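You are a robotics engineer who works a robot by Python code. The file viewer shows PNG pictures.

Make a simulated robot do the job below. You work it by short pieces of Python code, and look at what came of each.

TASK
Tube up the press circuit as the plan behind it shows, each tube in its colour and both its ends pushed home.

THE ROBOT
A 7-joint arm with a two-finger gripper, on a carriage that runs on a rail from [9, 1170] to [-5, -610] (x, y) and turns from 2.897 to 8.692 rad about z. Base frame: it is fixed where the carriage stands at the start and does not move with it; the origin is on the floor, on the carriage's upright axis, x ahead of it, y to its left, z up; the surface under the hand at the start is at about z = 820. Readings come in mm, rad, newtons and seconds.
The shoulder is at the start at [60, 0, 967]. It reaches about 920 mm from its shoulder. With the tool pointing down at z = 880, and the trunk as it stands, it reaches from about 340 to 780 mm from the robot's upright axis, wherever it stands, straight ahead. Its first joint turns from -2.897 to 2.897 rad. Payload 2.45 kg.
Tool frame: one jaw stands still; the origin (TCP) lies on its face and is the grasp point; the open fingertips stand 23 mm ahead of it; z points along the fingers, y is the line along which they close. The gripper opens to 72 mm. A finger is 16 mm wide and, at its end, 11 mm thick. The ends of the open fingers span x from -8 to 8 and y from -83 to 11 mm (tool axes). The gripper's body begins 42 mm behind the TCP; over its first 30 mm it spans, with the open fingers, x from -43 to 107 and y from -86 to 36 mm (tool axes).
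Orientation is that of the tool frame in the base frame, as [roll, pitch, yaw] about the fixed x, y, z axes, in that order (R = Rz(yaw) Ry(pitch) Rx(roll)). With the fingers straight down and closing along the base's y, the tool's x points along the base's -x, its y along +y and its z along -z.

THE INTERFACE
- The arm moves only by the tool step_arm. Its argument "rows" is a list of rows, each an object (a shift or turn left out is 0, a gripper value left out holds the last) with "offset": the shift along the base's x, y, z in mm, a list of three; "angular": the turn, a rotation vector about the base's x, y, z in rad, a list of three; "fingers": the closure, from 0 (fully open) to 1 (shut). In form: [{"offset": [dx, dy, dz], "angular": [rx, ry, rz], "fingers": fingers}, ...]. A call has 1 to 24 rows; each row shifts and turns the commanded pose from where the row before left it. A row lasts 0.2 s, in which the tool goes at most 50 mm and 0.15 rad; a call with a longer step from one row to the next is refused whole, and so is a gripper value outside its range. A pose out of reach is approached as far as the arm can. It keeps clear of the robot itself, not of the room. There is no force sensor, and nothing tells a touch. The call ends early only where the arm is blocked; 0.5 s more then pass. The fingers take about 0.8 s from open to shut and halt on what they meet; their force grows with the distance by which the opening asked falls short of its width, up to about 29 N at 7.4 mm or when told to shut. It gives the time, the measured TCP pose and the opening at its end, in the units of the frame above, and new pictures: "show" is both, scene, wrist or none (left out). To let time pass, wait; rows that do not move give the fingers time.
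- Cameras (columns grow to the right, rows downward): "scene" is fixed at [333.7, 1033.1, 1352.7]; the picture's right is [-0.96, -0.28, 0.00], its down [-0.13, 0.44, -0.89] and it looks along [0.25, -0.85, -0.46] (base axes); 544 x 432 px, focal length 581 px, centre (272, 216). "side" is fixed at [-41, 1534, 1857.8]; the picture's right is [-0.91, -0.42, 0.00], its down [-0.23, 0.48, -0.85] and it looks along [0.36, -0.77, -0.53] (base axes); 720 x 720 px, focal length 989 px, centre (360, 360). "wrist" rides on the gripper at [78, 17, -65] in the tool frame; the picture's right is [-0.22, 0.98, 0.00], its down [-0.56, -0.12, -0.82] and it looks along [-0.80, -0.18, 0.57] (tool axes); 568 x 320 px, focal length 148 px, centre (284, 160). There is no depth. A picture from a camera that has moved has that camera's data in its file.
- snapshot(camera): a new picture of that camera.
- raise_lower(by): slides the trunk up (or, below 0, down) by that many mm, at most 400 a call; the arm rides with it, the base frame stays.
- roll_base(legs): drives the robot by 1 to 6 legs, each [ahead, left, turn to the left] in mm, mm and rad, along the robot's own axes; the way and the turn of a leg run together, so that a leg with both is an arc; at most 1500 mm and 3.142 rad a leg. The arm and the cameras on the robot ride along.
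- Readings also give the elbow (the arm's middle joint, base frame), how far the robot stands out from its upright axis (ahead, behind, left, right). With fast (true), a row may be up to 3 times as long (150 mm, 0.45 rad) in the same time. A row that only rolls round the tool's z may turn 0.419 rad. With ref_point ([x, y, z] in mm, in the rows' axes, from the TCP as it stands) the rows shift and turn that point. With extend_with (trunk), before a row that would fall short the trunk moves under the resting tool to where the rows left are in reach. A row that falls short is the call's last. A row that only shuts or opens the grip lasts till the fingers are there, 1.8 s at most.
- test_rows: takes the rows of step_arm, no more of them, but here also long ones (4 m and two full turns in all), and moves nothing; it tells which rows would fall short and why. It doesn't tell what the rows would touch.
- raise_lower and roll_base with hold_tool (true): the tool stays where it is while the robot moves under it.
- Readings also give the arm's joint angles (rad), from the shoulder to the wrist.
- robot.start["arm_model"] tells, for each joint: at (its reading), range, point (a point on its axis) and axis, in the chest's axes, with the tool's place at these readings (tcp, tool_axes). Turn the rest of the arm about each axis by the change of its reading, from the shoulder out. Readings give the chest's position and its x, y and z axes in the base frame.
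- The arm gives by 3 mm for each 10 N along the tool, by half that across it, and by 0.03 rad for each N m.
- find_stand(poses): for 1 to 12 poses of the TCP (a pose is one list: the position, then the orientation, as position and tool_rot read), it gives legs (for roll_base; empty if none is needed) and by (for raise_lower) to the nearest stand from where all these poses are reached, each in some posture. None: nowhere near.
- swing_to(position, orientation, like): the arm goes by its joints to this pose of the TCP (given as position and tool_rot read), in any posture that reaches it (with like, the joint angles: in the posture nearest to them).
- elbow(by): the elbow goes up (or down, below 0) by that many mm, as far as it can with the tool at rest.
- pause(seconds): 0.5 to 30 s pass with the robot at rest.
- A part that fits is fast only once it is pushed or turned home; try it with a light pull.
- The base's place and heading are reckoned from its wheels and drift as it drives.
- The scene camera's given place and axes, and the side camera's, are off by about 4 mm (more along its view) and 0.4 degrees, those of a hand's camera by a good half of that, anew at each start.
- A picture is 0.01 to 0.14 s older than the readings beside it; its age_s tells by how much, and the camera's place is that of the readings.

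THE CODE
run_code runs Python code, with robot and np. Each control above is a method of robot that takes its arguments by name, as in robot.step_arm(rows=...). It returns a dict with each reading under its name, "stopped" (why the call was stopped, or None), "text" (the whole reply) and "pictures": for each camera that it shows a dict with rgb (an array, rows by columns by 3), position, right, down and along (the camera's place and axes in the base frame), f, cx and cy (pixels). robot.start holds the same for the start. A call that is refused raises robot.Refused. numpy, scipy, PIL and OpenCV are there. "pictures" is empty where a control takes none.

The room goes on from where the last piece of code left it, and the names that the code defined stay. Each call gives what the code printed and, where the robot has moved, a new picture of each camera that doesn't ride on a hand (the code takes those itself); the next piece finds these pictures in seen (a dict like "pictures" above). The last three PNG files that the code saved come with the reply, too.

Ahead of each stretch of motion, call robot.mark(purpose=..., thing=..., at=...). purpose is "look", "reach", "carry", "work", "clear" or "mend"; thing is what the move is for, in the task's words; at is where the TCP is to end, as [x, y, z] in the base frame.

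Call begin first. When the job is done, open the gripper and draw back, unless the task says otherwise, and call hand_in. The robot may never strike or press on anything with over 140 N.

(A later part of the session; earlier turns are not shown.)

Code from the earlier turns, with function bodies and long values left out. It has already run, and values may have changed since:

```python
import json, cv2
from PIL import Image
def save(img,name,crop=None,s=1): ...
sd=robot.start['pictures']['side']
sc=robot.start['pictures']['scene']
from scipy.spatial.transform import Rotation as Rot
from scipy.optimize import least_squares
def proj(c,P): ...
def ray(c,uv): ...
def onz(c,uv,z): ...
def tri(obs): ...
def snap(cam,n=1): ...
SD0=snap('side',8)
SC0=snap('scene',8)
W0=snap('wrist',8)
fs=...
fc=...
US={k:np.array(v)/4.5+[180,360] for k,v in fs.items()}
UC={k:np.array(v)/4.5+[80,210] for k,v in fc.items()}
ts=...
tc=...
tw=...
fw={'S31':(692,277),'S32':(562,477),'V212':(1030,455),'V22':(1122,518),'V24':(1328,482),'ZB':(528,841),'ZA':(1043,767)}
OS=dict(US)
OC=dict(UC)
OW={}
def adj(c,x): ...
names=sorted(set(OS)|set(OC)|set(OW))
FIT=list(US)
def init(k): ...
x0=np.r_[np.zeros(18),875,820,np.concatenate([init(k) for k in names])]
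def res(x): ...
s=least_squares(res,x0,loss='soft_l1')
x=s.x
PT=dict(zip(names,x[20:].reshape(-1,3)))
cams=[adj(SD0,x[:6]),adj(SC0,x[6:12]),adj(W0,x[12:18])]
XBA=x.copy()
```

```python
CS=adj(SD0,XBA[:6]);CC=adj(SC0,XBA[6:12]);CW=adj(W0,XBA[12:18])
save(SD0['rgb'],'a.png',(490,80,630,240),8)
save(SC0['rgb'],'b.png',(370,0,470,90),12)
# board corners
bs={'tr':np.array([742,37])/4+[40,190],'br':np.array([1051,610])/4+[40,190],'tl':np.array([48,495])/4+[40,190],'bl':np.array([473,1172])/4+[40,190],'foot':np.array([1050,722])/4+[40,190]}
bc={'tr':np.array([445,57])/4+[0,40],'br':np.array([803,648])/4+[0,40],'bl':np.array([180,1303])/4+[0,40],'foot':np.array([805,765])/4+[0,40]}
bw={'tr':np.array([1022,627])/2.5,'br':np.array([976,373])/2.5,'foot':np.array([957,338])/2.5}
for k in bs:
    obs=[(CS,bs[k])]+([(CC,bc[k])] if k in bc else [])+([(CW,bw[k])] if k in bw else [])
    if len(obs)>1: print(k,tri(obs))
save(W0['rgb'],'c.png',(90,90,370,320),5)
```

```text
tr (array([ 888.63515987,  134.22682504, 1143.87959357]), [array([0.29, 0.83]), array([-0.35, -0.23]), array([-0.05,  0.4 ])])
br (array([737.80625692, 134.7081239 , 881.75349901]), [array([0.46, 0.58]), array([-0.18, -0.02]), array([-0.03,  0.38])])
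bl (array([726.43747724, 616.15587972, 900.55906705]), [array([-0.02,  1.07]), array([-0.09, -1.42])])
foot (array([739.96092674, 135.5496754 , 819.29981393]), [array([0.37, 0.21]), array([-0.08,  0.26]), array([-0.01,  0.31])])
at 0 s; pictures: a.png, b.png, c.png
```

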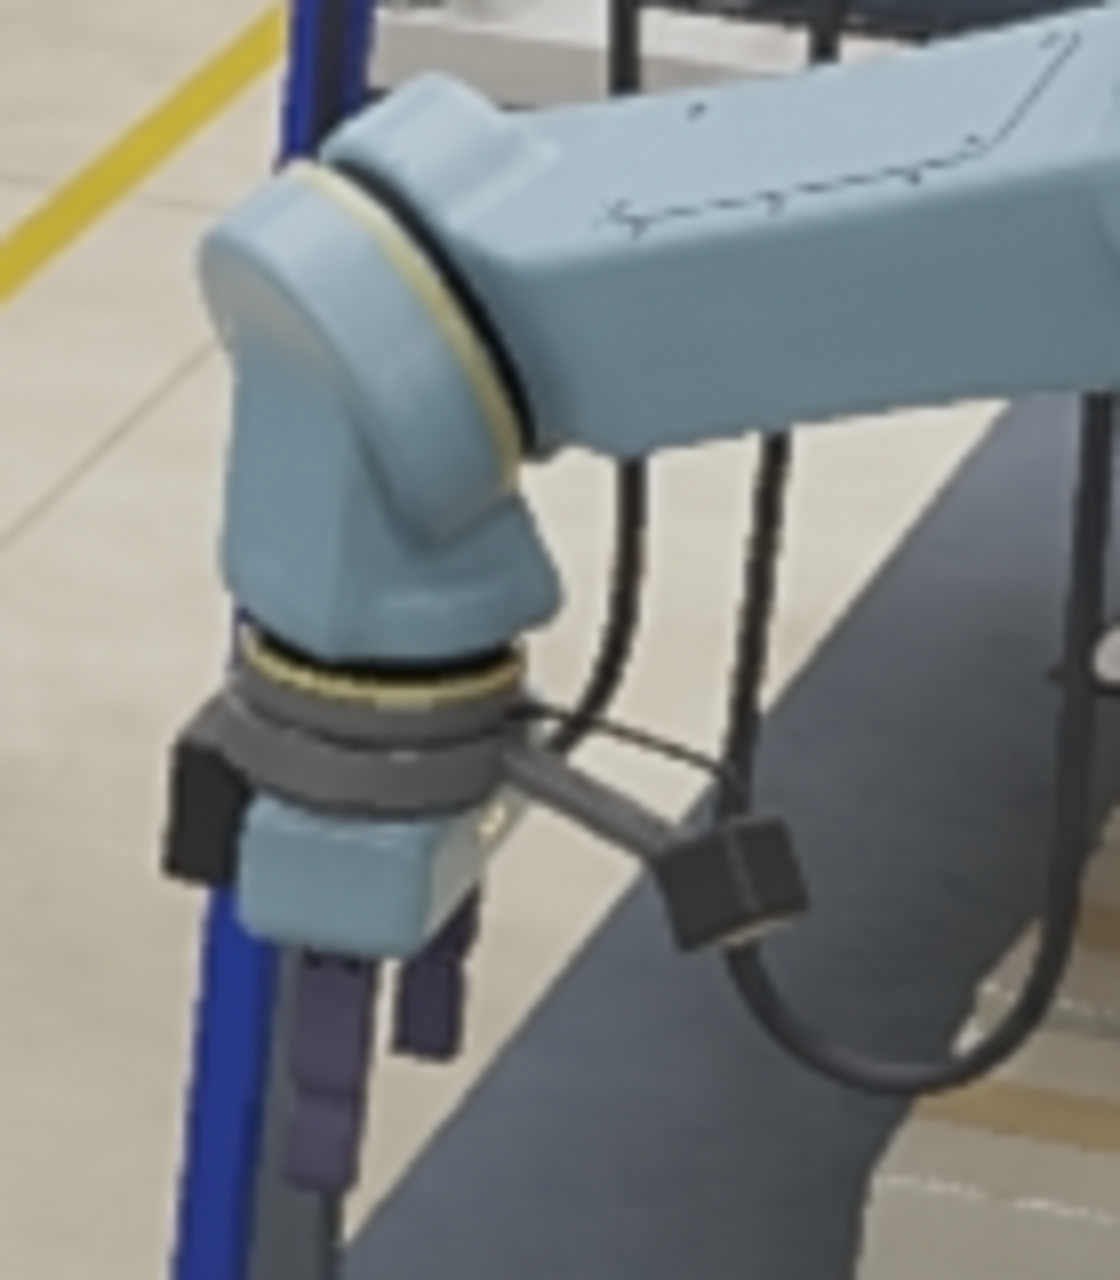

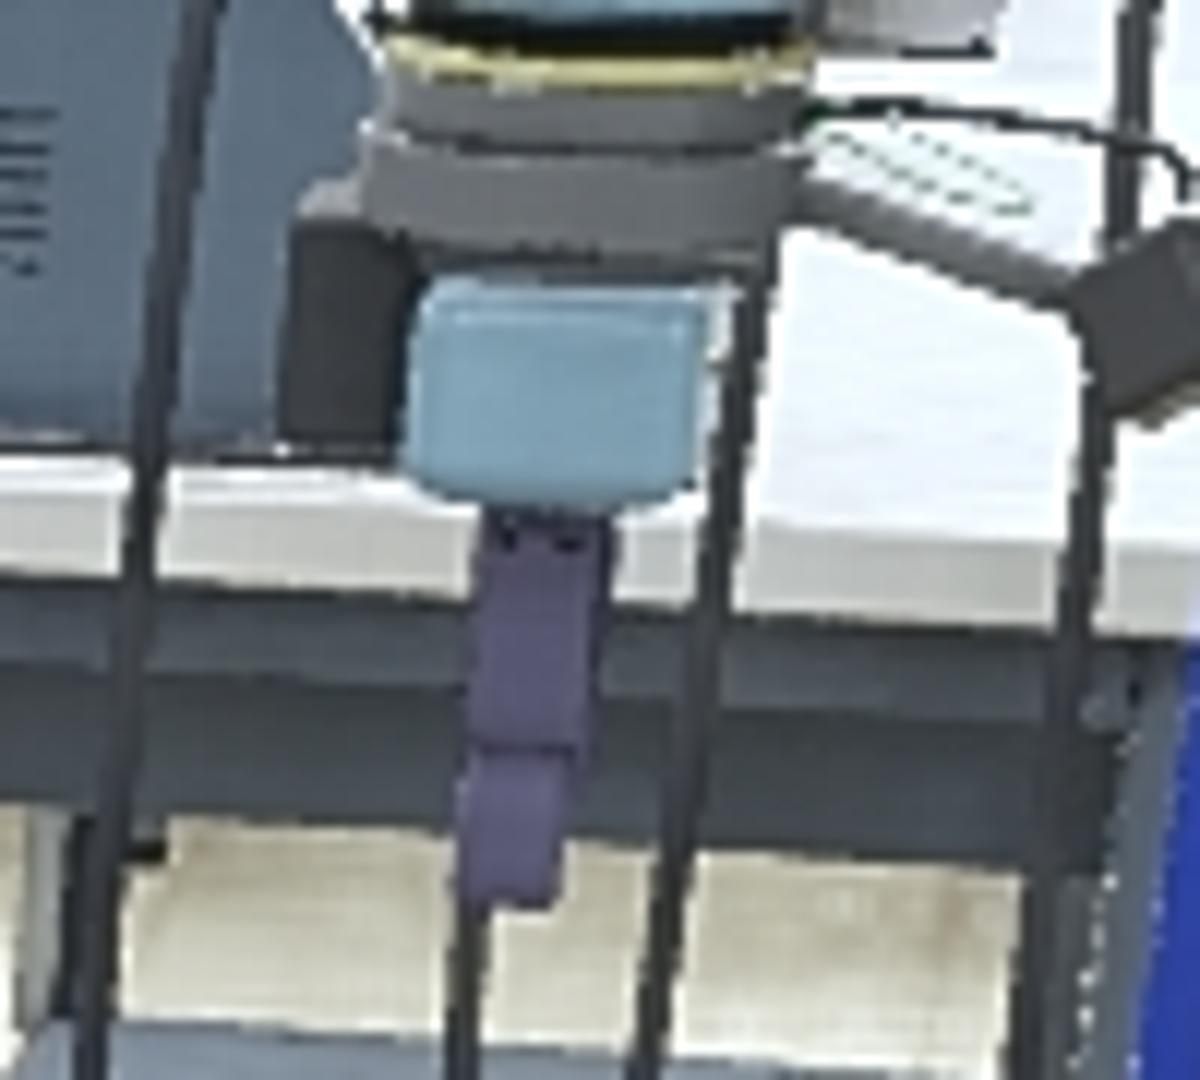

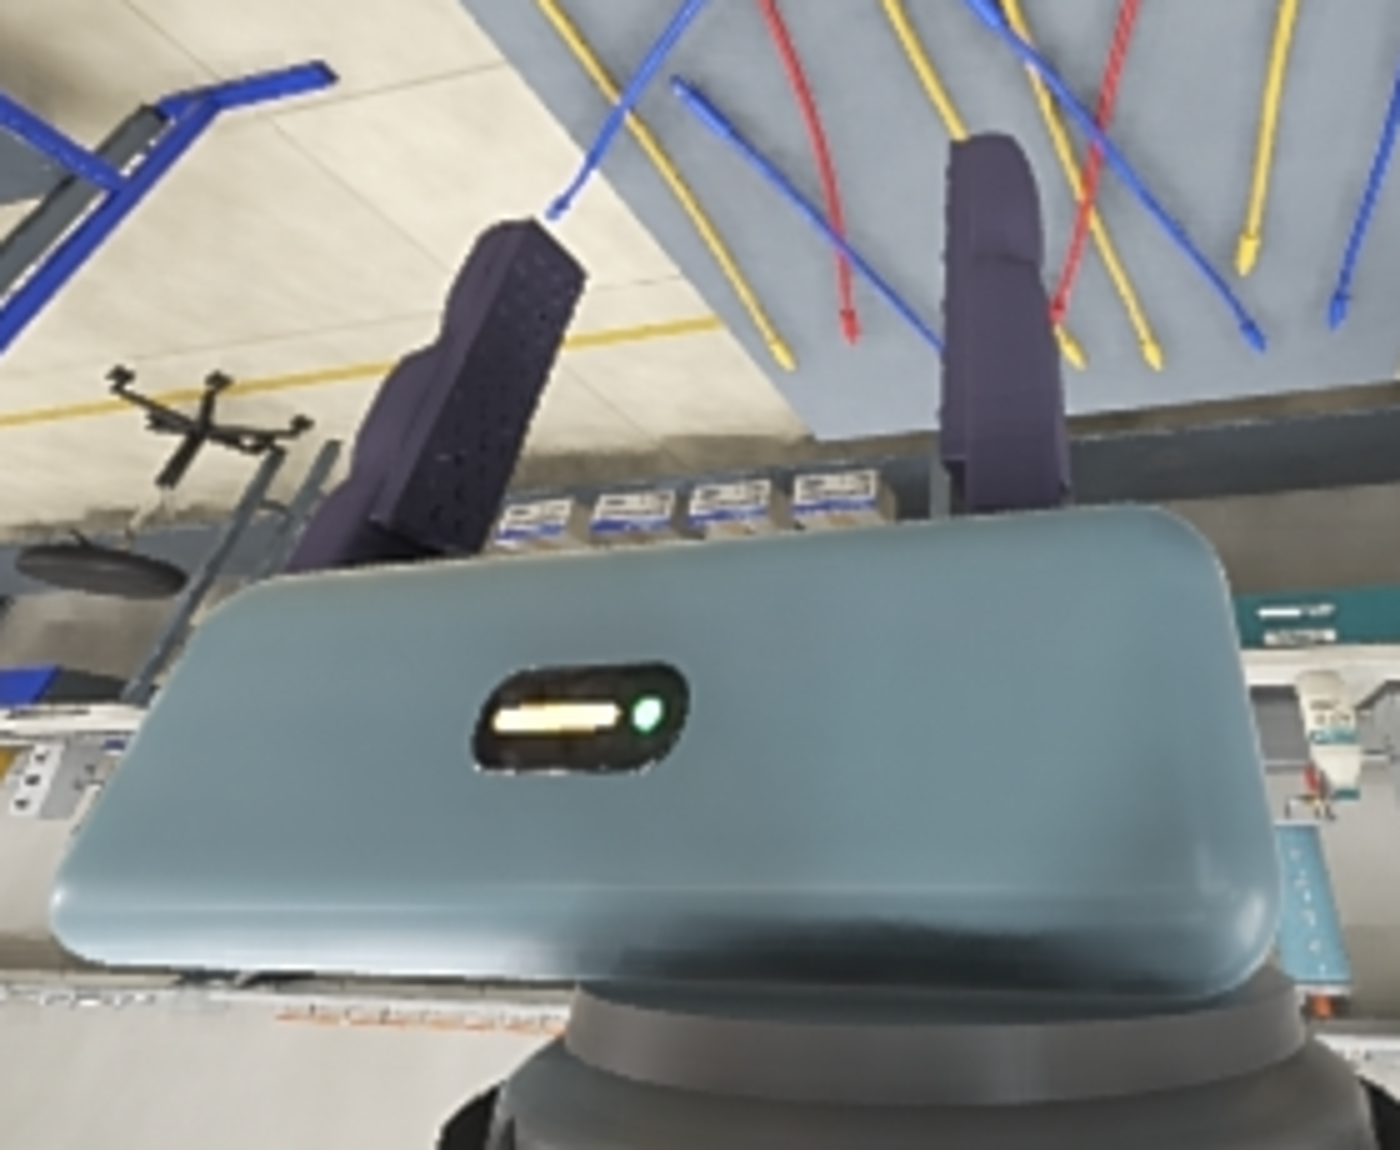

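```python
def Rof(rpy): return Rot.from_euler('xyz',rpy).as_matrix()
R0=Rof(robot.start['tool_rot']);p0=np.array(robot.start['position'])
def toolplane(c,uv,R,p,axis,val):
    d=R.T@ray(c,uv);o=R.T@(c['position']-p)
    return o+d*(val-o[axis])/d[axis]
for nm,(u,v),yv in [('blk bottom left',(278,450),10),('blk top left',(295,220),10),('body bl',(405,470),36),('body br',(695,490),36),('body tl',(425,300),36),('finger tip l',(460,905),8),('finger tip r',(560,905),8),('cam low',(1135,425),30),('cam top',(1080,290),30),('ring l',(362,170),0),('ring r',(790,170),0)]:
    print(nm,toolplane(CC,np.array([u,v])/12+[370,0],R0,p0,1,yv).round(1))
for nm,(u,v),yv in [('blk bl',(165,875),10),('blk br',(225,885),10),('blk tl',(178,740),10),('cam bl',(682,950),30),('cam br',(806,905),25),('cam tr',(785,820),25),('cam tl',(650,860),30),('wrist l',(200,260),0),('wrist r',(560,600),0),('wrist top',(435,75),0),('tip l',(288,1185),8),('tip r',(355,1190),8)]:
    print(nm,toolplane(CS,np.array([u,v])/8+[490,80],R0,p0,1,yv).round(1))
print(tri([(CS,np.array([165,875])/8+[490,80]),(CC,np.array([278,450])/12+[370,0])]))
for nm,(u,v),ax,val in [('mov pad near tip',(533,220),1,-72),('mov pad far tip',(587,272),1,-72),('mov pad near base',(372,518),1,-72),('fix pad near tip',(950,140),0,8),('fix pad near base',(945,458),0,8),('fix outer',(1035,170),0,8),('fix outer2',(1045,260),0,8),('fix outer3',(1070,500),0,8)]:
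    print(nm,toolplane(W0,np.array([u,v])/5+[90,90],R0,p0,ax,val).round(1))
print(R0.T@(W0['position']-p0),[ (R0.T@W0[a]).round(4) for a in('right','down','along')])
# sleeve geometry from the wrist picture
for nm,pts in {'R2':[(1003,73),(996,125),(977,237)],'B4':[(1327,112),(1317,162),(1293,263)],'R1':[(372,160),(389,205),(430,305)]}.items():
    Q=[onz(CW,np.array(q)/5.5+[150,0],824) for q in pts];print(nm,[np.linalg.norm(q-Q[0]).round(1) for q in Q])
save(W0['rgb'],'a.png',(310,5,410,60),14)
```

```text
blk bottom left [-42.2  10.  -46.4]
blk top left [-42.8  10.  -81.1]
body bl [-20.5  36.  -48.9]
body br [ 23.   36.  -48.1]
body tl [-20.  36. -74.]
finger tip l [-6.9  8.  23.3]
finger tip r [ 8.8  8.  22.2]
cam low [ 85.4  30.  -59.7]
cam top [ 74.8  30.  -78.6]
ring l [-34.1   0.  -87.5]
ring r [ 30.3   0.  -90. ]
blk bl [-42.8  10.  -48.2]
blk br [-28.5  10.  -48.4]
blk tl [-42.6  10.  -80.8]
cam bl [ 81.6  30.  -60.8]
cam br [106.2  25.  -74. ]
cam tr [ 99.2  25.  -92.5]
cam tl [ 72.   30.  -80.1]
wrist l [ -50.5    0.  -187.8]
wrist r [  38.2    0.  -124.1]
wrist top [  -2.2    0.  -235.5]
tip l [-7.2  8.  22.8]
tip r [ 8.7  8.  20.9]
(array([ 435.03739791, -120.25412538, 1151.61752857]), [array([0.3, 0.3]), array([-0.29, -0.24])])
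mov pad near tip [  8.9 -72.   20. ]
mov pad far tip [ -4.8 -72.   20.5]
mov pad near base [ 11.4 -72.  -32.1]
fix pad near tip [ 8.  -2.2 22.4]
fix pad near base [  8.   -2.  -30.2]
fix outer [ 8.  10.1 12.7]
fix outer2 [ 8.  10.5 -4. ]
fix outer3 [  8.   11.1 -36.3]
[ 78.1097058   16.39317873 -66.59029622] [array([-2.173e-01,  9.761e-01, -4.000e-04]), array([-0.5597, -0.125 , -0.8193]), array([-0.7998, -0.1778,  0.5734])]
R2 [np.float64(0.0), np.float64(12.1), np.float64(41.6)]
B4 [np.float64(0.0), np.float64(12.9), np.float64(42.0)]
R1 [np.float64(0.0), np.float64(12.0), np.float64(42.1)]
at 0 s; pictures: a.png
```

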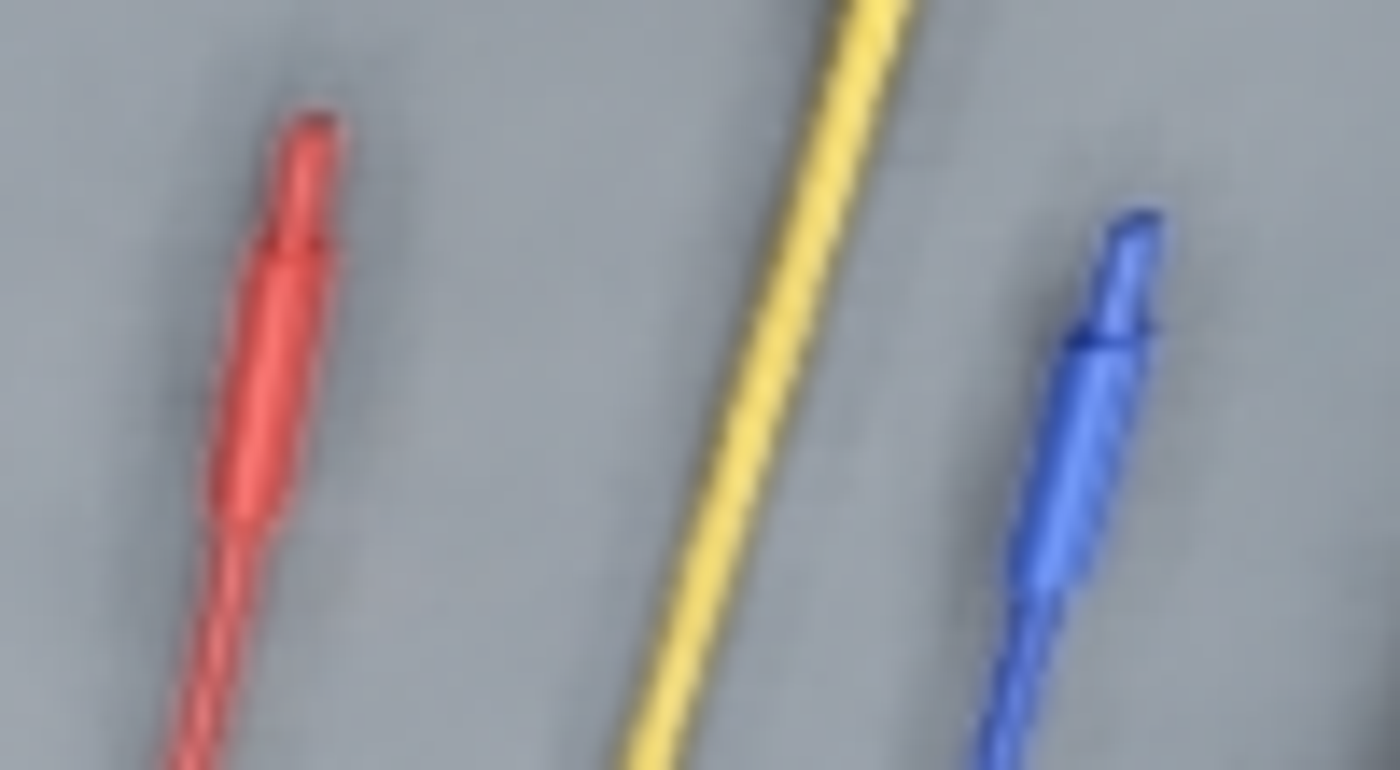

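```python
from scipy.optimize import minimize
def elast2d(Lg,ms,mode,th0=None,ground=None,init=None):
    n=16;l=326/n
    L=np.r_[42,[l]*n,42];m=np.r_[42*ms,[l]*n,42*ms]
    k=Lg**3/np.r_[l/2,[l]*(n-1),l/2]
    def pts(th,z0=0):
        return np.c_[np.r_[0,np.cumsum(L*np.cos(th))],z0+np.r_[0,np.cumsum(L*np.sin(th))]]
    def E(v):
        if mode=='table': th=v[1:];P=pts(th,v[0]*100)
        else: th=np.r_[th0,v];P=pts(th)
        e=0.5*np.sum(k*np.diff(th)**2)+np.sum(m*(P[1:,1]+P[:-1,1])/2)
        if mode=='table':
            e+=500*np.sum(np.minimum(P[P[:,0]<285,1]-3,0)**2)+500*min(P[1,1]-5,0)**2
            for xx,zz in((100,9),(243,9),(291,3)): e+=500*min(np.interp(xx,P[:,0],P[:,1])-zz,0)**2
        elif ground is not None: e+=100*np.sum(np.minimum(P[2:,1]-ground,0)**2)
        return e/1e4
    v0=np.r_[0.05,np.zeros(n+2)] if mode=='table' else np.linspace(th0,-1,n+2)[1:]
    s=minimize(E,v0,method='BFGS')
    if mode=='table': return pts(s.x[1:],s.x[0]*100),s.x[1:]
    th=np.r_[th0,s.x];return pts(th),th
for ms in(1,2,3):
  for Lg in(100,120,140,160,180):
    P,th=elast2d(Lg,ms,'table');Q,t2=elast2d(Lg,ms,'up',np.pi/2)
    print(ms,Lg,'tip z over table',P[-1].round(0),' upright: end',Q[-1].round(0),'ang',np.degrees(t2[-1]).round(0),'top',Q[:,1].max().round(0))
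AM=robot.start['arm_model']
AX=np.array(AM['axis']);AX/=np.linalg.norm(AX,axis=1)[:,None];PTS=np.array(AM['point']);Q0=np.array(AM['at']);RNG=np.array(AM['range'])
def fk(q,chest=np.array([-0.6,0.3,967.7]),allp=False):
    R=np.eye(3);t=np.zeros(3);out=[];axs=[]
    for i in range(7):
        out.append(R@PTS[i]+t+chest);axs.append(R@AX[i])
        Ri=Rot.from_rotvec(AX[i]*(q[i]-Q0[i])).as_matrix()
        t=R@(PTS[i]-Ri@PTS[i])+t;R=R@Ri
    p=R@np.array(AM['tcp'])+t+chest;Rt=R@np.array(AM['tool_axes']).T
    return (p,Rt,np.array(out),np.array(axs)) if allp else (p,Rt)
print(fk(robot.start['joint angles']))
```

```text
1 100 tip z over table [398. -46.]  upright: end [ 139. -206.] ang -84.0 top 72.0
1 120 tip z over table [403. -34.]  upright: end [ 205. -149.] ang -71.0 top 84.0
1 140 tip z over table [406. -27.]  upright: end [274. -57.] ang -49.0 top 102.0
1 160 tip z over table [407. -22.]  upright: end [313.  94.] ang -17.0 top 136.0
1 180 tip z over table [407. -19.]  upright: end [210. 329.] ang 40.0 top 329.0
2 100 tip z over table [387. -64.]  upright: end [ 123. -216.] ang -86.0 top 70.0
2 120 tip z over table [398. -47.]  upright: end [ 177. -171.] ang -78.0 top 81.0
2 140 tip z over table [403. -35.]  upright: end [ 238. -105.] ang -63.0 top 94.0
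2 160 tip z over table [405. -28.]  upright: end [293.  -4.] ang -40.0 top 114.0
2 180 tip z over table [406. -24.]  upright: end [306. 148.] ang -7.0 top 160.0
3 100 tip z over table [376. -76.]  upright: end [ 112. -224.] ang -88.0 top 69.0
3 120 tip z over table [390. -59.]  upright: end [ 158. -185.] ang -82.0 top 78.0
3 140 tip z over table [399. -45.]  upright: end [ 213. -132.] ang -71.0 top 90.0
3 160 tip z over table [403. -34.]  upright: end [267. -56.] ang -53.0 top 105.0
3 180 tip z over table [405. -28.]  upright: end [305.  55.] ang -28.0 top 130.0
(array([ 390.9894436 , -127.14009936, 1106.4880891 ]), array([[-9.99997475e-01,  2.23665452e-03, -2.19364819e-04],
       [ 2.23651183e-03,  9.99997294e-01,  7.47891524e-04],
       [ 2.21037001e-04,  6.47399054e-04, -9.99999696e-01]]))
at 0 s; pictures: none, as the robot has not moved
```

```python
def topview(c,z,x0,x1,y0,y1,s=2):
    xs=np.arange(x1,x0,-1/s);ys=np.arange(y1,y0,-1/s)
    X,Y=np.meshgrid(xs,ys,indexing='ij')
    uv=proj(c,np.c_[X.ravel(),Y.ravel(),np.full(X.size,z)]).reshape(X.shape+(2,)).astype(np.float32)-0.5
    return cv2.remap(c['rgb'],uv[...,0],uv[...,1],cv2.INTER_CUBIC)
im=topview(CS,858,300,800,50,850,1.8).copy()
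for x_ in range(300,801,50):
    cv2.line(im,(0,int((800-x_)*1.8)),(20,int((800-x_)*1.8)),(255,0,0));cv2.putText(im,str(x_),(22,int((800-x_)*1.8)+4),0,.5,(255,0,0))
for y_ in range(50,851,50):
    cv2.line(im,(int((850-y_)*1.8),0),(int((850-y_)*1.8),15),(255,0,0));cv2.putText(im,str(y_),(int((850-y_)*1.8)-12,30),0,.5,(255,0,0))
Image.fromarray(im).save('a.png')
print('table corners',onz(CS,(360,661),819),onz(CS,(15,523),819))
print('panel corners',[onz(CS,np.array(u)/4.5+[180,360],832).round(0) for u in[(20,742),(862,1035),(1388,230),(680,42)]])
for nm,a,b,w_ in [('S3 top corner',(1160,245),(1248,205),(935,52)),('V2 corner',(1003,290),(1097,263),(1080,218)),('lever',(1168,340),(1297,300),None),('panel corner',(680,42),(672,78),(105,885))]:
    obs=[(CS,np.array(a)/4.5+[180,360]),(CC,np.array(b)/4.5+[80,210])]
    if w_:obs.append((CW,np.array(w_)/7+[370,0]))
    print(nm,tri(obs))
F={k:PT[k].copy() for k in FIT}
TUB={1:('P1','S11','B'),2:('P2','S21','B'),3:('P3','V21','B'),4:('P4','S31','B'),5:('S12','V1X','Y'),6:('S22','V1Y','Y'),7:('V1A','V214','Y'),8:('S32','V212','Y'),9:('V24','ZA','R'),10:('V22','ZB','R')}
def arch2d(d,Lg=135):
    n=24;l=326/n
    def P(v):
        th=np.r_[v,-v[::-1]];return np.c_[np.r_[0,np.cumsum(l*np.cos(th))],np.r_[0,np.cumsum(l*np.sin(th))]],th
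    def E(v):
        p,th=P(v);k=Lg**3/np.r_[l/2,[l]*(n-1),l/2]
        return (0.5*np.sum(k*np.diff(np.r_[np.pi/2,th,-np.pi/2])**2)+l*p[:,1].sum()+300*(p[-1,0]-d)**2)/1e4
    return P(minimize(E,np.linspace(1.5,0.1,n//2)).x)[0]
ARCH={}
for t,(a,b,c) in TUB.items():
    g=F[b]-F[a];g[2]=0;d=np.linalg.norm(g);p=arch2d(d);p=np.r_[[[0,-20]],[[0,-10]],p,[[d,-10]],[[d,-20]]]
    ARCH[t]=F[a]+np.outer(p[:,0],g/d)+np.outer(p[:,1]+30,[0,0,1]);print(t,round(d),ARCH[t][:,2].max().round(0),p[:,0].min().round(0))
for g in(-2,-28,-38):
    Q,t2=elast2d(135,1.5,'up',np.pi/2,ground=g);print(g,Q[-1].round(0),np.degrees(t2[-1]).round(0),Q[:,1].max().round(0))
TAIL=elast2d(135,1.5,'up',np.pi/2,ground=-28)[0]
```

```text
table corners [337.71793621 724.81091967 819.        ] [936.95620721 712.61401285 819.        ]
panel corners [array([688., 614., 832.]), array([373., 613., 832.]), array([368., 125., 832.]), array([684., 125., 832.])]
S3 top corner (array([434.89266522, 202.77459301, 855.19406662]), [array([ 0.61, -0.57]), array([-1.49,  0.29]), array([ 1.14, -1.61])])
V2 corner (array([477.2405926 , 260.65066001, 857.64584723]), [array([ 0.07, -0.3 ]), array([-0.23,  0.26]), array([ 0.22, -0.28])])
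lever (array([405.62593708, 271.99576667, 863.44300092]), [array([0.09, 0.36]), array([-0.12, -0.35])])
panel corner (array([686.28837953, 122.51710527, 829.74203391]), [array([-0.38,  0.11]), array([ 0.44, -0.01]), array([-0.04,  0.1 ])])
1 93 1037.0 -6.0
2 160 1023.0 0.0
3 89 1037.0 -7.0
4 153 1025.0 0.0
5 202 1008.0 0.0
6 111 1034.0 -3.0
7 154 1025.0 0.0
8 118 1033.0 -2.0
9 99 1036.0 -5.0
10 129 1031.0 -1.0
-2 [305.  -2.] -32.0 108.0
-28 [293. -28.] -39.0 104.0
-38 [288. -38.] -41.0 103.0
at 0 s; pictures: a.png
```

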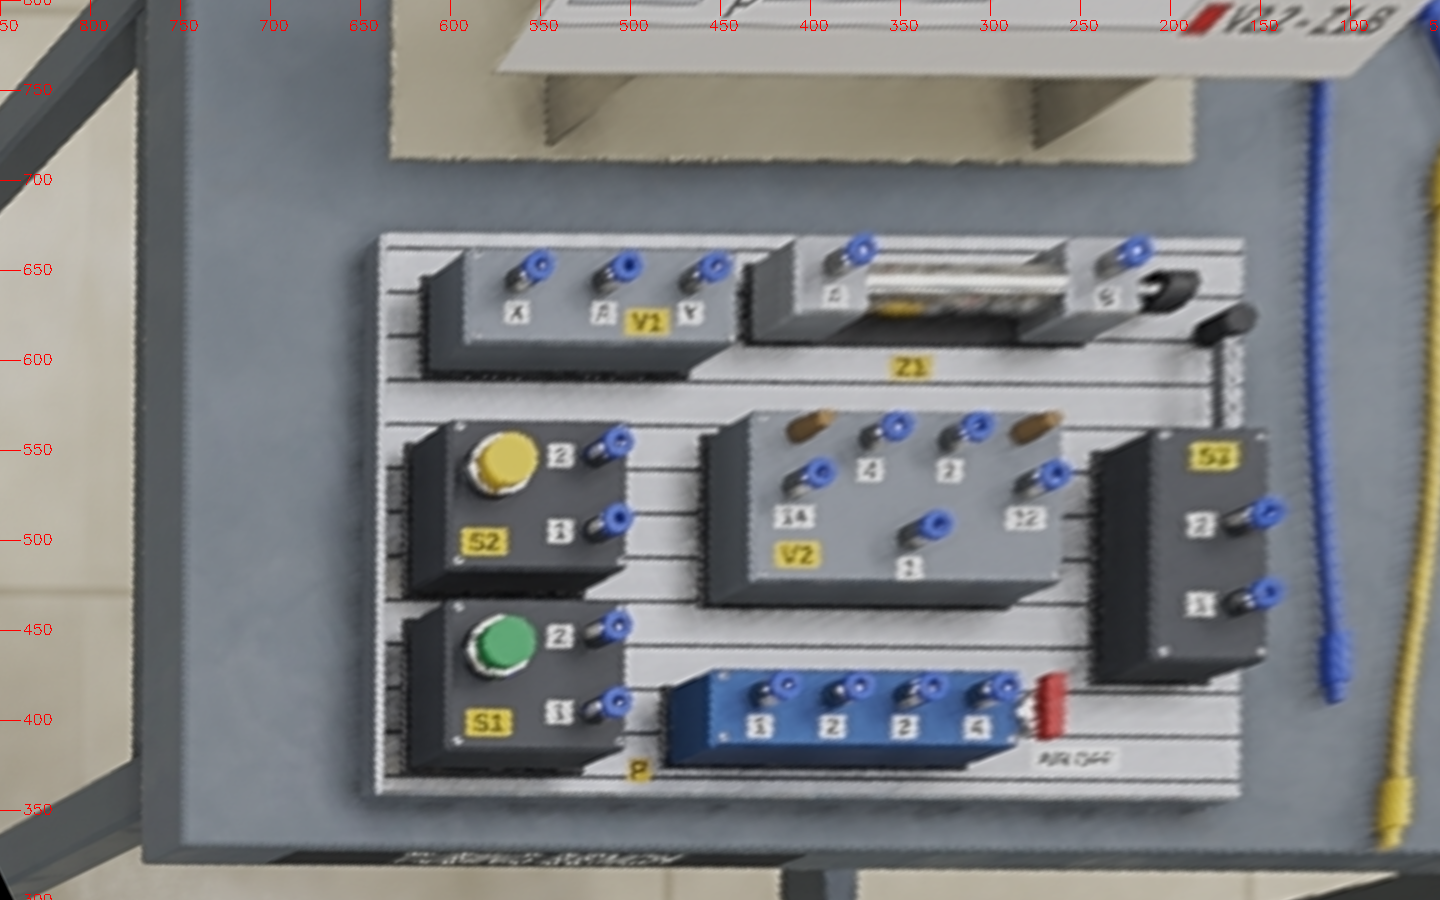

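```python
HB=[((-8,8),(0,12),(-42,23)),((-8,8),(-32,-10),(-42,23)),((-22,22),(-86,36),(-76,-42)),((-43,-22),(-14,14),(-82,-47)),((72,107),(2,36),(-93,-58)),((30,75),(2,20),(-92,-76)),((-36,36),(-36,36),(-115,-76)),((-48,48),(-48,48),(-235,-115))]
def hand_dist(Pw,R,p,boxes=HB):
    Q=(Pw-p)@R;D=np.full(len(Q),1e9)
    for b in boxes:
        b=np.array(b,float);c=b.mean(1);h=(b[:,1]-b[:,0])/2
        q=np.abs(Q-c)-h
        D=np.minimum(D,np.linalg.norm(np.maximum(q,0),axis=1)+np.minimum(q.max(1),0))
    return D
def hand_corners(R,p,boxes=HB):
    return np.array([[x,y,z] for b in boxes for x in b[0] for y in b[1] for z in b[2]])@R.T+p
def Rlean(u,lean):
    # u: azimuth (deg) of the camera side; lean (deg): hand leans from vertical toward u
    return Rot.from_euler('z',u-180,degrees=True).as_matrix()@Rot.from_euler('y',-lean,degrees=True).as_matrix()@np.diag([-1.,1,-1])
def tip_in_tool(a,s=29,h=4.7):
    a=np.radians(a);d=np.array([np.sin(a),0,np.cos(a)]);n=np.array([np.cos(a),0,-np.sin(a)])
    return np.array([-8,-5,23])+h*n+s*d,d
def board_dist(P):
    n=np.array([-0.866,0,0.5]);dd=(P-np.array([737,0,882]))@n
    out=np.maximum(np.maximum(135-P[:,1],P[:,1]-600),0)
    return np.where(out>0,np.hypot(np.maximum(dd,0),out),dd)
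TIP40,D40=tip_in_tool(40)
print(TIP40,Rlean(180,40)@D40,Rlean(180,40)[:,2])
AZ=np.arange(0,360,15)
def pen(d,m=18): return max(0,m-d)**2/50
def tail3(k,f):
    e=np.array([np.cos(np.radians(f)),np.sin(np.radians(f)),0]);return F[k]-[0,0,12]+np.outer(TAIL[:,0],e)+np.outer(TAIL[:,1],[0,0,1])
cI={};cT={};bI={};bT={}
for k in F:
    cI[k]=np.zeros((24,11));cT[k]=np.zeros((24,11));bI[k]=np.zeros(24);bT[k]=np.zeros(24)
    for i,u in enumerate(AZ):
        R=Rlean(u,40);p=F[k]-[0,0,12]-R@TIP40
        bI[k][i]=3*pen(board_dist(hand_corners(R,p)).min(),25)
        T=tail3(k,u);R2=Rlean(u,-10);p2=T[-1]-R2@TIP40
        bT[k][i]=3*pen(min(board_dist(hand_corners(R2,p2)).min(),board_dist(T).min()),25)+(30 if T[-1,0]<350 else 0)+(3 if T[-1,1]>715 else 0)
        for t in TUB:
            cI[k][i,t]=pen(min(hand_dist(ARCH[t],R,p+[0,0,dz]).min() for dz in(0,40,100)))
            dT=np.linalg.norm(ARCH[t][:,None,:2]-T[None,:,:2],axis=2).min()
            cT[k][i,t]=pen(min(hand_dist(ARCH[t],R2,p2+[0,0,dz]).min() for dz in(0,60,120)),25)+pen(dT,20)*2
def wrap(a): return (np.asarray(a)+180)%360-180
def ucost(u): return (abs(wrap(u-215))/90)**2*1.0
def best(t,S):
    out=[]
    for k1,k2 in(TUB[t][:2],TUB[t][1::-1]):
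        c1=cI[k1][:,S].sum(1)+bI[k1]+ucost(AZ);ct=cT[k1][:,S].sum(1)+bT[k1]+ucost(AZ)*.5;c2=cI[k2][:,S].sum(1)+bI[k2]+ucost(AZ)+cI[k2][:,t]*0
        g=F[k1]-F[k2];ga=np.degrees(np.arctan2(g[1],g[0]));c2=c2+np.maximum(0,85-abs(wrap(AZ-ga)))**2/60
        sep=abs(wrap(AZ[:,None]-AZ[None,:]))
        A=c1[:,None]+np.where(sep<90,99,0)+sep/180
        B=c2[None,:]+sep/150
        tot=A.min(0)+ct+B.min(1);j=tot.argmin()
        out.append((tot[j],t,k1,int(AZ[A[:,j].argmin()]),int(AZ[j]),k2,int(AZ[B[j].argmin()])))
    return min(out)
def feas(S):
    nb=sum(TUB[t][2]=='B' for t in S);ny=sum(TUB[t][2]=='Y' for t in S);nr=sum(TUB[t][2]=='R' for t in S)
    need=0
    if nr>=1 or ny>=3:need=1
    if (nr>=1 and ny>=3) or ny==4:need=2
    if nr==2:need=3
    return nb>=need and not(ny==4 and nr==0)
def search(done=()):
    DP={frozenset(done):(0,[])}
    for n in range(len(done),10):
        N={}
        for S,(c,path) in DP.items():
            for t in TUB:
                if t in S or not feas(S|{t}):continue
                b=best(t,list(S));S2=S|{t}
                if S2 not in N or N[S2][0]>c+b[0]:N[S2]=(c+b[0],path+[b])
        DP=N
    return list(DP.values())[0]
c,path=search();print(c)
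for b in path:print(round(b[0],1),b[1:],TUB[b[1]][2],tail3(b[2],b[4])[-1].round(0))
```

```text
[14.24124956 -5.         42.19418708] [ 3.35786793e-17  0.00000000e+00 -1.00000000e+00] [ 0.64278761  0.         -0.76604444]
20.090325970343905
1.1 (1, 'S11', 180, 270, 'P1', 240) B [404. 229. 832.]
1.1 (7, 'V1A', 165, 255, 'V214', 240) Y [567. 233. 832.]
1.4 (6, 'S22', 150, 240, 'V1Y', 255) Y [400. 267. 832.]
2.4 (9, 'V24', 195, 285, 'ZA', 270) R [631.  85. 832.]
2.6 (2, 'S21', 105, 240, 'P2', 240) B [357. 268. 832.]
1.2 (3, 'P3', 180, 270, 'V21', 270) B [412.  57. 832.]
1.7 (10, 'ZB', 180, 270, 'V22', 225) R [651. -56. 832.]
1.2 (8, 'V212', 195, 285, 'S32', 240) Y [604.  -1. 832.]
1.1 (4, 'P4', 180, 270, 'S31', 240) B [412.  17. 832.]
6.3 (5, 'V1X', 75, 165, 'S12', 105) Y [360. 640. 832.]
at 0 s; pictures: none, as the robot has not moved
```

```python
def ik(p,R,q0,chest,w=0.02):
    def r(q):
        pp,RR,pts,ax=fk(q,chest,True)
        return np.r_[(pp-p)/100,Rot.from_matrix(RR@R.T).as_rotvec()*2,w*(q-q0)*[.2,.2,1,.2,.2,.2,.1]]
    s=least_squares(r,np.clip(q0,RNG[:,0]+.01,RNG[:,1]-.01),bounds=(RNG[:,0],RNG[:,1]),max_nfev=60)
    return s.x,np.linalg.norm(s.fun[:6])*100
def azi(v): return np.degrees(np.arctan2(v[1],v[0]))%360
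poses={}
for t in['Y1','Y2','Y3','Y4','R1','R2','Bd','B2','B3','B4']:
    R=Rlean(azi(PT[t+'n']-PT[t+'f']),-50);poses[t]=(PT[t+'n']-R@TIP40,R)
for b in path:
    R=Rlean(b[3],40);poses[b[2]]=(F[b[2]]-R@TIP40,R)
    R=Rlean(b[4],-10);poses['g%d'%b[1]]=(tail3(b[2],b[4])[-1]-R@TIP40,R)
    R=Rlean(b[6],40);poses[b[5]]=(F[b[5]]-R@TIP40,R)
qs=np.array(robot.start['joint angles'])
for k,(p,R) in poses.items():
    o=[]
    for by in(0,100,180):
        ch=np.array([0,by,967.7]);q0=qs.copy();q0[0]=-np.arctan2(p[1]-by,p[0]);q0[2]=0;q0[1]=.5
        q,e=ik(p,R,q0,ch);o.append('%4.1f %s'%(e,np.array2string(q[3:],precision=1,floatmode='fixed',sign=' ')))
    print('%-5s'%k,' | '.join(o))
```

```text
Y1     0.0 [ 1.3 -1.0  1.9 -1.0] |  0.0 [ 1.0 -1.2  2.1 -1.3] |  3.9 [ 0.2 -1.8  2.8 -2.1]
Y2     0.0 [ 1.5 -0.9  1.8 -0.9] |  0.0 [ 1.4 -1.0  1.9 -1.0] |  0.0 [ 1.1 -1.2  2.0 -1.2]
Y3     0.0 [ 1.5 -0.9  1.9 -0.8] |  0.0 [ 1.4 -1.0  1.9 -1.0] |  0.0 [ 1.2 -1.1  2.0 -1.1]
Y4     0.0 [ 2.0 -0.3  1.5 -0.4] |  0.0 [ 2.0 -0.5  1.5 -0.5] |  0.0 [ 1.9 -0.7  1.6 -0.6]
R1     0.0 [ 1.6 -0.8  1.8 -0.8] |  0.0 [ 1.4 -1.0  1.9 -1.0] |  0.0 [ 1.1 -1.1  2.1 -1.2]
R2     0.0 [ 1.8 -0.4  1.7 -0.4] |  0.0 [ 1.7 -0.6  1.8 -0.6] |  0.0 [ 1.6 -0.7  1.9 -0.7]
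Bd     0.0 [ 1.7 -0.3  1.7 -0.3] |  0.0 [ 1.4 -0.5  2.0 -0.5] |  0.0 [ 1.1 -0.7  2.3 -0.7]
B2     0.0 [ 0.9 -1.2  2.2 -1.3] |  0.0 [ 0.3 -1.6  2.6 -1.9] | 32.6 [ 0.2 -1.2  2.4 -1.9]
B3     0.0 [ 1.5 -1.0  1.8 -1.0] |  0.0 [ 1.4 -1.1  1.8 -1.1] |  0.0 [ 1.2 -1.2  1.8 -1.2]
B4     0.0 [ 1.7 -0.5  1.8 -0.5] |  0.0 [ 1.7 -0.6  1.8 -0.6] |  0.0 [ 1.6 -0.7  1.8 -0.7]
S11    0.0 [ 1.6 -1.2  0.9  1.6] |  0.0 [ 1.9 -1.4  0.8  1.9] |  0.0 [ 2.2 -1.6  0.7  2.1]
g1     0.0 [ 2.1 -0.4  0.8 -0.9] |  0.0 [ 2.2 -0.5  0.7 -1.0] |  0.0 [ 2.3 -0.5  0.6 -1.1]
P1     0.0 [ 2.1 -0.6 -0.2  0.5] |  0.0 [ 2.3 -0.7 -0.4  0.6] |  0.0 [ 2.5  2.0  0.5 -2.8]
V1A    0.0 [ 0.6 -1.0  1.4  1.0] |  0.0 [ 1.2 -1.1  1.0  1.3] |  0.0 [ 1.5 -1.2  0.8  1.4]
g7     0.0 [ 1.5 -0.5  1.2 -1.0] |  0.0 [ 1.7 -0.5  1.0 -1.1] |  0.0 [ 1.7 -0.5  1.0 -1.2]
V214   0.0 [ 1.8  1.4  0.3 -1.8] |  0.0 [ 2.0  1.5  0.4 -2.2] |  0.0 [ 2.1  1.5  0.5 -2.4]
S22    0.0 [ 0.8 -1.2  1.5  1.3] |  0.0 [ 1.3 -1.1  1.2  1.6] |  0.0 [ 1.6 -1.2  1.0  1.7]
g6     0.0 [ 1.9 -0.3  0.9 -0.5] |  0.0 [ 2.1 -0.3  0.8 -0.6] |  0.0 [ 2.2 -0.4  0.7 -0.7]
V1Y    0.0 [ 1.2  0.6  0.7 -1.5] |  0.0 [ 1.4  0.7  0.7 -1.8] |  0.0 [ 1.6  0.8  0.8 -2.0]
V24    0.0 [ 1.8 -1.5  0.4  1.7] |  0.0 [ 2.1  1.1 -0.2 -0.7] |  0.0 [ 2.2  0.4 -0.2 -0.2]
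g9     0.0 [ 1.6 -0.5  1.0 -1.7] |  0.0 [ 1.6 -0.5  0.9 -1.8] |  0.0 [ 1.6 -0.5  0.9 -2.0]
ZA     0.0 [ 1.2  0.5  1.0 -1.9] |  0.0 [ 1.4  0.6  1.1 -2.1] |  0.0 [ 1.5  0.5  1.2 -2.3]
S21   33.5 [ 0.2 -1.1  2.4  1.2] |  0.0 [ 0.9 -1.2  2.0  1.6] |  0.0 [ 1.3 -1.1  1.7  1.8]
g2     0.0 [ 2.0 -0.3  0.9 -0.4] |  0.0 [ 2.2 -0.3  0.7 -0.5] |  0.0 [ 2.4 -0.4  0.6 -0.6]
P2     0.0 [ 2.2 -0.6 -0.3  0.6] |  0.0 [ 2.4  2.1  0.5 -2.7] |  0.0 [ 2.5  1.9  0.6 -2.8]
P3     0.0 [ 2.1 -1.6  0.7  2.1] |  0.0 [ 2.4 -1.9  0.6  2.3] |  0.0 [ 2.6  1.2 -0.6 -0.3]
g3     0.0 [ 2.3 -0.5  0.6 -1.1] |  0.0 [ 2.4 -0.6  0.5 -1.3] |  0.0 [ 2.3 -0.6  0.5 -1.5]
V21    0.0 [ 1.9  1.0  0.8 -2.3] |  0.0 [ 2.0  0.9  0.9 -2.5] |  0.0 [ 2.1  0.8  1.0 -2.6]
ZB     0.0 [ 1.8 -1.4  0.4  1.6] |  0.0 [ 1.9  0.1 -0.0  0.2] |  0.0 [ 2.0  0.3 -0.1 -0.1]
g10    0.0 [ 1.5 -0.5  1.0 -1.7] |  0.0 [ 1.4 -0.5  1.0 -1.9] |  0.0 [ 1.4 -0.5  1.1 -2.0]
V22    0.0 [ 2.0 -1.0 -0.2  0.9] |  0.0 [ 2.1 -1.1 -0.3  0.9] |  0.0 [ 2.2  1.6  0.5 -2.4]
V212   0.0 [ 2.1  1.2 -0.3 -0.7] |  0.0 [ 2.3  0.4 -0.3 -0.2] |  0.0 [ 2.4 -0.0 -0.3  0.2]
g8     0.0 [ 1.7 -0.5  0.9 -1.8] |  0.0 [ 1.7 -0.5  0.8 -1.9] |  0.0 [ 1.7 -0.5  0.8 -2.1]
S32    0.0 [ 2.3  1.4  0.6 -2.5] |  0.0 [ 2.3  1.2  0.8 -2.6] |  0.0 [ 2.2  1.0  0.9 -2.6]
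P4     0.0 [ 2.2 -1.7  0.7  2.2] |  0.1 [ 2.5  1.2 -0.4 -0.3] | 15.4 [ 2.6  1.1 -0.4 -0.4]
g4     0.0 [ 2.3 -0.5  0.6 -1.2] |  0.0 [ 2.4 -0.6  0.5 -1.4] |  0.0 [ 2.3 -0.6  0.5 -1.6]
S31    0.0 [ 2.4  1.6  0.6 -2.7] |  0.0 [ 2.4  1.3  0.8 -2.7] |  0.0 [ 2.3  1.0  0.9 -2.7]
V1X   155.9 [ 0.2 -0.1  2.1  1.7] | 101.3 [ 0.2 -0.6  2.3  1.5] | 60.2 [ 0.2 -1.0  2.5  1.3]
g5     0.0 [ 0.5 -0.4  1.8  0.8] |  0.0 [ 1.2 -0.2  1.3  0.8] |  0.0 [ 1.5 -0.1  1.1  0.7]
S12   10.9 [ 0.2 -1.6  2.7  1.1] |  0.0 [ 1.1 -1.1  1.9  1.8] |  0.0 [ 1.5 -1.0  1.7  2.0]
at 0 s; pictures: none, as the robot has not moved
```

```python
from scipy.interpolate import PchipInterpolator
from scipy.spatial import ConvexHull
ST={'p':p0.copy(),'R':R0.copy(),'f':0.0,'last':robot.start,'log':[]}
def fw_(w): return float(np.clip(1-w/72,0,1))
def plan(keys,v=42,w=0.125,start=None,ramp=2.0,pt=np.zeros(3)):
    # keys: (position of tool point pt, R, fingers or None)
    ps,Rs,f0=start or (ST['p'],ST['R'],ST['f'])
    P=[ps+Rs@pt]+[np.array(k[0],float) for k in keys];RR=[Rs]+[k[1] for k in keys];FF=[f0]
    for k in keys:FF.append(FF[-1] if len(k)<3 or k[2] is None else k[2])
    Q=[Rot.from_matrix(r).as_quat() for r in RR]
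    for i in range(1,len(Q)):
        if Q[i]@Q[i-1]<0:Q[i]=-Q[i]
    t=np.r_[0,np.cumsum([max(np.linalg.norm(P[i+1]-P[i])/v,Rot.from_matrix(RR[i+1]@RR[i].T).magnitude()/w,1e-3) for i in range(len(keys))])]
    ip=PchipInterpolator(t,np.array(P));iq=PchipInterpolator(t,np.array(Q))
    def at(s):
        r=Rot.from_quat(iq(s));return ip(s)-r.apply(pt),r
    s=np.linspace(0,t[-1],600);p,r=at(s)
    c=np.r_[0,np.cumsum(np.maximum(np.linalg.norm(np.diff(p,axis=0),axis=1)/v,(r[1:]*r[:-1].inv()).magnitude()/w)+1e-9)]
    n=max(1,int(np.ceil(c[-1]+(ramp if c[-1]>1 else 0))))
    k=np.arange(n)+.5;sp=np.minimum(1,np.minimum(k,n-k)/max(ramp,1e-3));cc=np.r_[0,np.cumsum(sp)]/sp.sum()*c[-1]
    ss=np.interp(cc,c,s);p,r=at(ss);f=np.interp(ss,t,FF)
    rows=[{'offset':[float(x) for x in p[i+1]-p[i]],'angular':[float(x) for x in (r[i+1]*r[i].inv()).as_rotvec()],'fingers':float(f[i+1])} for i in range(n)]
    return rows
def poses_of(rows,start=None):
    p,R=start or (ST['p'],ST['R']);out=[]
    for r in rows:
        p=p+np.array(r.get('offset',[0,0,0]));R=Rot.from_rotvec(r.get('angular',[0,0,0])).as_matrix()@R;out.append((p,R))
    return out
def meas(r=None):
    r=r or ST['last'];return np.array(r['position']),Rof(r['tool_rot'])
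def run(rows,quiet=False,**kw):
    nch=int(np.ceil(len(rows)/24));sz=int(np.ceil(len(rows)/nch))
    for i in range(0,len(rows),sz):
        ch=rows[i:i+sz];r=robot.step_arm(rows=ch,**kw);ST['last']=r
        ST['p'],ST['R']=poses_of(ch)[-1]
        for c in ch:ST['f']=c.get('fingers',ST['f'])
        p,R=meas();e=p-ST['p'];er=Rot.from_matrix(R@ST['R'].T).as_rotvec()
        ST['log'].append((ST['p'].copy(),ST['R'].copy(),r))
        if not quiet or r['stopped']:print('t',r['time_s'],'pos',p,'err',e.round(1),er.round(3),'w',r['width'],'q',np.round(r['joint angles'],2),'stop',r['stopped'])
        if r['stopped'] or np.linalg.norm(e)>12 or np.linalg.norm(er)>.08:
            print(r['text']);ST['p'],ST['R']=p,R;raise RuntimeError('fell short')
    return r
def test(rows):
    if len(rows)>24:
        ps=[(ST['p'],ST['R'])]+poses_of(rows);idx=np.round(np.linspace(0,len(rows),25)).astype(int)
        rows=[{'offset':list(map(float,ps[b][0]-ps[a][0])),'angular':list(map(float,Rot.from_matrix(ps[b][1]@ps[a][1].T).as_rotvec()))} for a,b in zip(idx[:-1],idx[1:])]
    t=robot.test_rows(rows=rows)['text'];print('test:',t);return t
def cyl_poly(c,A,B,r):
    d=B-A;d=d/np.linalg.norm(d);a=np.cross(d,[.31,.57,.76]);a/=np.linalg.norm(a);b=np.cross(d,a)
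    th=np.linspace(0,2*np.pi,24,endpoint=False);ring=r*(np.outer(np.cos(th),a)+np.outer(np.sin(th),b))
    uv=proj(c,np.r_[A+ring,B+ring]);return uv,ConvexHull(uv)
def end_parts(tip,d,tail=14): return [(tip,tip-12*d,3),(tip-12*d,tip-42*d,5),(tip-42*d,tip-(42+tail)*d,3)]
def sdf(c,parts,UV):
    D=np.full(len(UV),1e9)
    for A,B,r in parts:
        uv,h=cyl_poly(c,A,B,r);D=np.minimum(D,(UV@h.equations[:,:2].T+h.equations[:,2]).max(1))
    return D
def chroma(rgb,col):
    a=rgb.astype(float);R,G,B=a[...,0],a[...,1],a[...,2]
    v={'B':B-(R+G)/2,'R':R-(G+B)/2,'Y':np.minimum(R,G)-B}[col]
    return v/(a.max(-1)*.5+100)
def view(items,name='a.png',W=1500):
    # items: (camera, centre 3D, half size px, parts, points)
    n=len(items);sz=min(W//min(n,3),700);tiles=[]
    for it in items:
        c,P,h=it[:3];parts=it[3] if len(it)>3 else [];pts=it[4] if len(it)>4 else []
        uv=proj(c,P)[0] if len(P)==3 else np.array(P);x0,y0=int(round(uv[0]-h)),int(round(uv[1]-h));s=sz/(2*h)
        im=np.array(Image.fromarray(c['rgb']).crop((x0,y0,x0+2*h,y0+2*h)).resize((sz,sz),Image.BICUBIC))
        for A,B,r in parts:
            q,hh=cyl_poly(c,A,B,r);q=(q[hh.vertices]-[x0,y0])*s-.5
            cv2.polylines(im,[np.round(q*16).astype(np.int32)],True,(0,255,0),1,cv2.LINE_AA,4)
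        for Q in pts:
            q=(proj(c,Q)[0]-[x0,y0])*s;cv2.drawMarker(im,(int(q[0]),int(q[1])),(255,0,255),cv2.MARKER_CROSS,9,1)
        print('tile',len(tiles),'origin',(x0,y0),'scale',round(s,3),'at',((len(tiles)%3)*sz,(len(tiles)//3)*sz));tiles.append(im)
    while len(tiles)>3 and len(tiles)%3:tiles.append(np.zeros_like(tiles[0]))
    Image.fromarray(np.vstack([np.hstack(tiles[i:i+3]) for i in range(0,len(tiles),3)])).save(name)
def fit_model(cams,model,x0,sig,col,valid=None,marg=3.0,iters=3,blur=.55):
    # model(x, i) -> parts seen by camera i
    x=np.array(x0,float);x0=x.copy();sig=np.array(sig,float)
    for it in range(iters):
        data=[]
        for i,c in enumerate(cams):
            parts=model(x,i);uv=np.vstack([cyl_poly(c,*p)[0] for p in parts]);H,Wd=c['rgb'].shape[:2]
            lo=np.maximum(np.floor(uv.min(0)-marg-1),0).astype(int);hi=np.minimum(np.ceil(uv.max(0)+marg+1),[Wd,H]).astype(int)
            U,V=np.meshgrid(np.arange(lo[0],hi[0]),np.arange(lo[1],hi[1]));UV=np.c_[U.ravel(),V.ravel()]+.5
            D=sdf(c,parts,UV);ok=D<marg
            if len(parts)==3:
                e=proj(c,parts[2][1])[0];b=proj(c,parts[2][0])[0];dd=(e-b)/np.linalg.norm(e-b);ok&=(UV-(e*.7+b*.3))@dd<0
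            if valid is not None:ok&=valid(i,c,UV)
            m=chroma(c['rgb'],col)[V.ravel(),U.ravel()][ok];D=D[ok]
            fg=np.percentile(m,85);bg=np.percentile(m,30)
            data.append((c,UV[ok],np.clip(((m-bg)/(fg-bg)-.1)/.7,0,1)))
        def r(x):
            return np.concatenate([(1/(1+np.exp(np.clip((sdf(c,model(x,i),UV)-x[len(x0)+i])/blur*1.7,-30,30)))-m)/.25 for i,(c,UV,m) in enumerate(data)]+[(x[:len(x0)]-x0)/sig,x[len(x0):]/.2])
        s=least_squares(r,np.r_[x,np.zeros(len(cams))],loss='soft_l1',x_scale=np.r_[np.minimum(sig,1),np.ones(len(cams))],diff_step=None,max_nfev=30);x=s.x[:len(x0)]
    cov=np.linalg.inv(s.jac.T@s.jac)
    return x,np.sqrt(np.diag(cov))[:len(x0)],np.sqrt(np.mean(s.fun**2))
def dirv(az,el): az,el=np.radians([az,el]);return np.array([np.cos(az)*np.cos(el),np.sin(az)*np.cos(el),np.sin(el)])
def fit_end(cams,tip,d,col,sig=(10,10,10,20,20),valid=None,**kw):
    x,sd_,rms=fit_model(cams,lambda x,i:end_parts(x[:3],dirv(x[3],x[4])),np.r_[tip,azi(d),np.degrees(np.arcsin(d[2]))],sig,col,valid,**kw)
    print('end',x.round(1),'sd',sd_.round(2),'rms',round(rms,2));return x[:3],dirv(x[3],x[4])
tip,d=fit_end([CW,CS,CC],PT['Bdn'],dirv(125,0),'B',sig=(3,3,2,10,2))
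view([(c,tip-20*d,25,end_parts(tip,d)) for c in(CW,CS,CC)])
Rg=Rlean(azi(d),-50);OPEN=fw_(24)
rows=plan([(tip+[0,0,45],Rg,OPEN)],pt=TIP40);print(len(rows));test(rows)
```

```text
end [ 3.986e+02 -1.654e+02  8.232e+02  1.243e+02 -3.000e-01] sd [0.18 0.25 0.29 0.32 0.6 ] rms 0.35
tile 0 origin (234, 21) scale 10.0 at (0, 0)
tile 1 origin (493, 306) scale 10.0 at (500, 0)
tile 2 origin (368, 160) scale 10.0 at (1000, 0)
13
test: every row is in reach
at 0 s; pictures: scene, side, a.png
```

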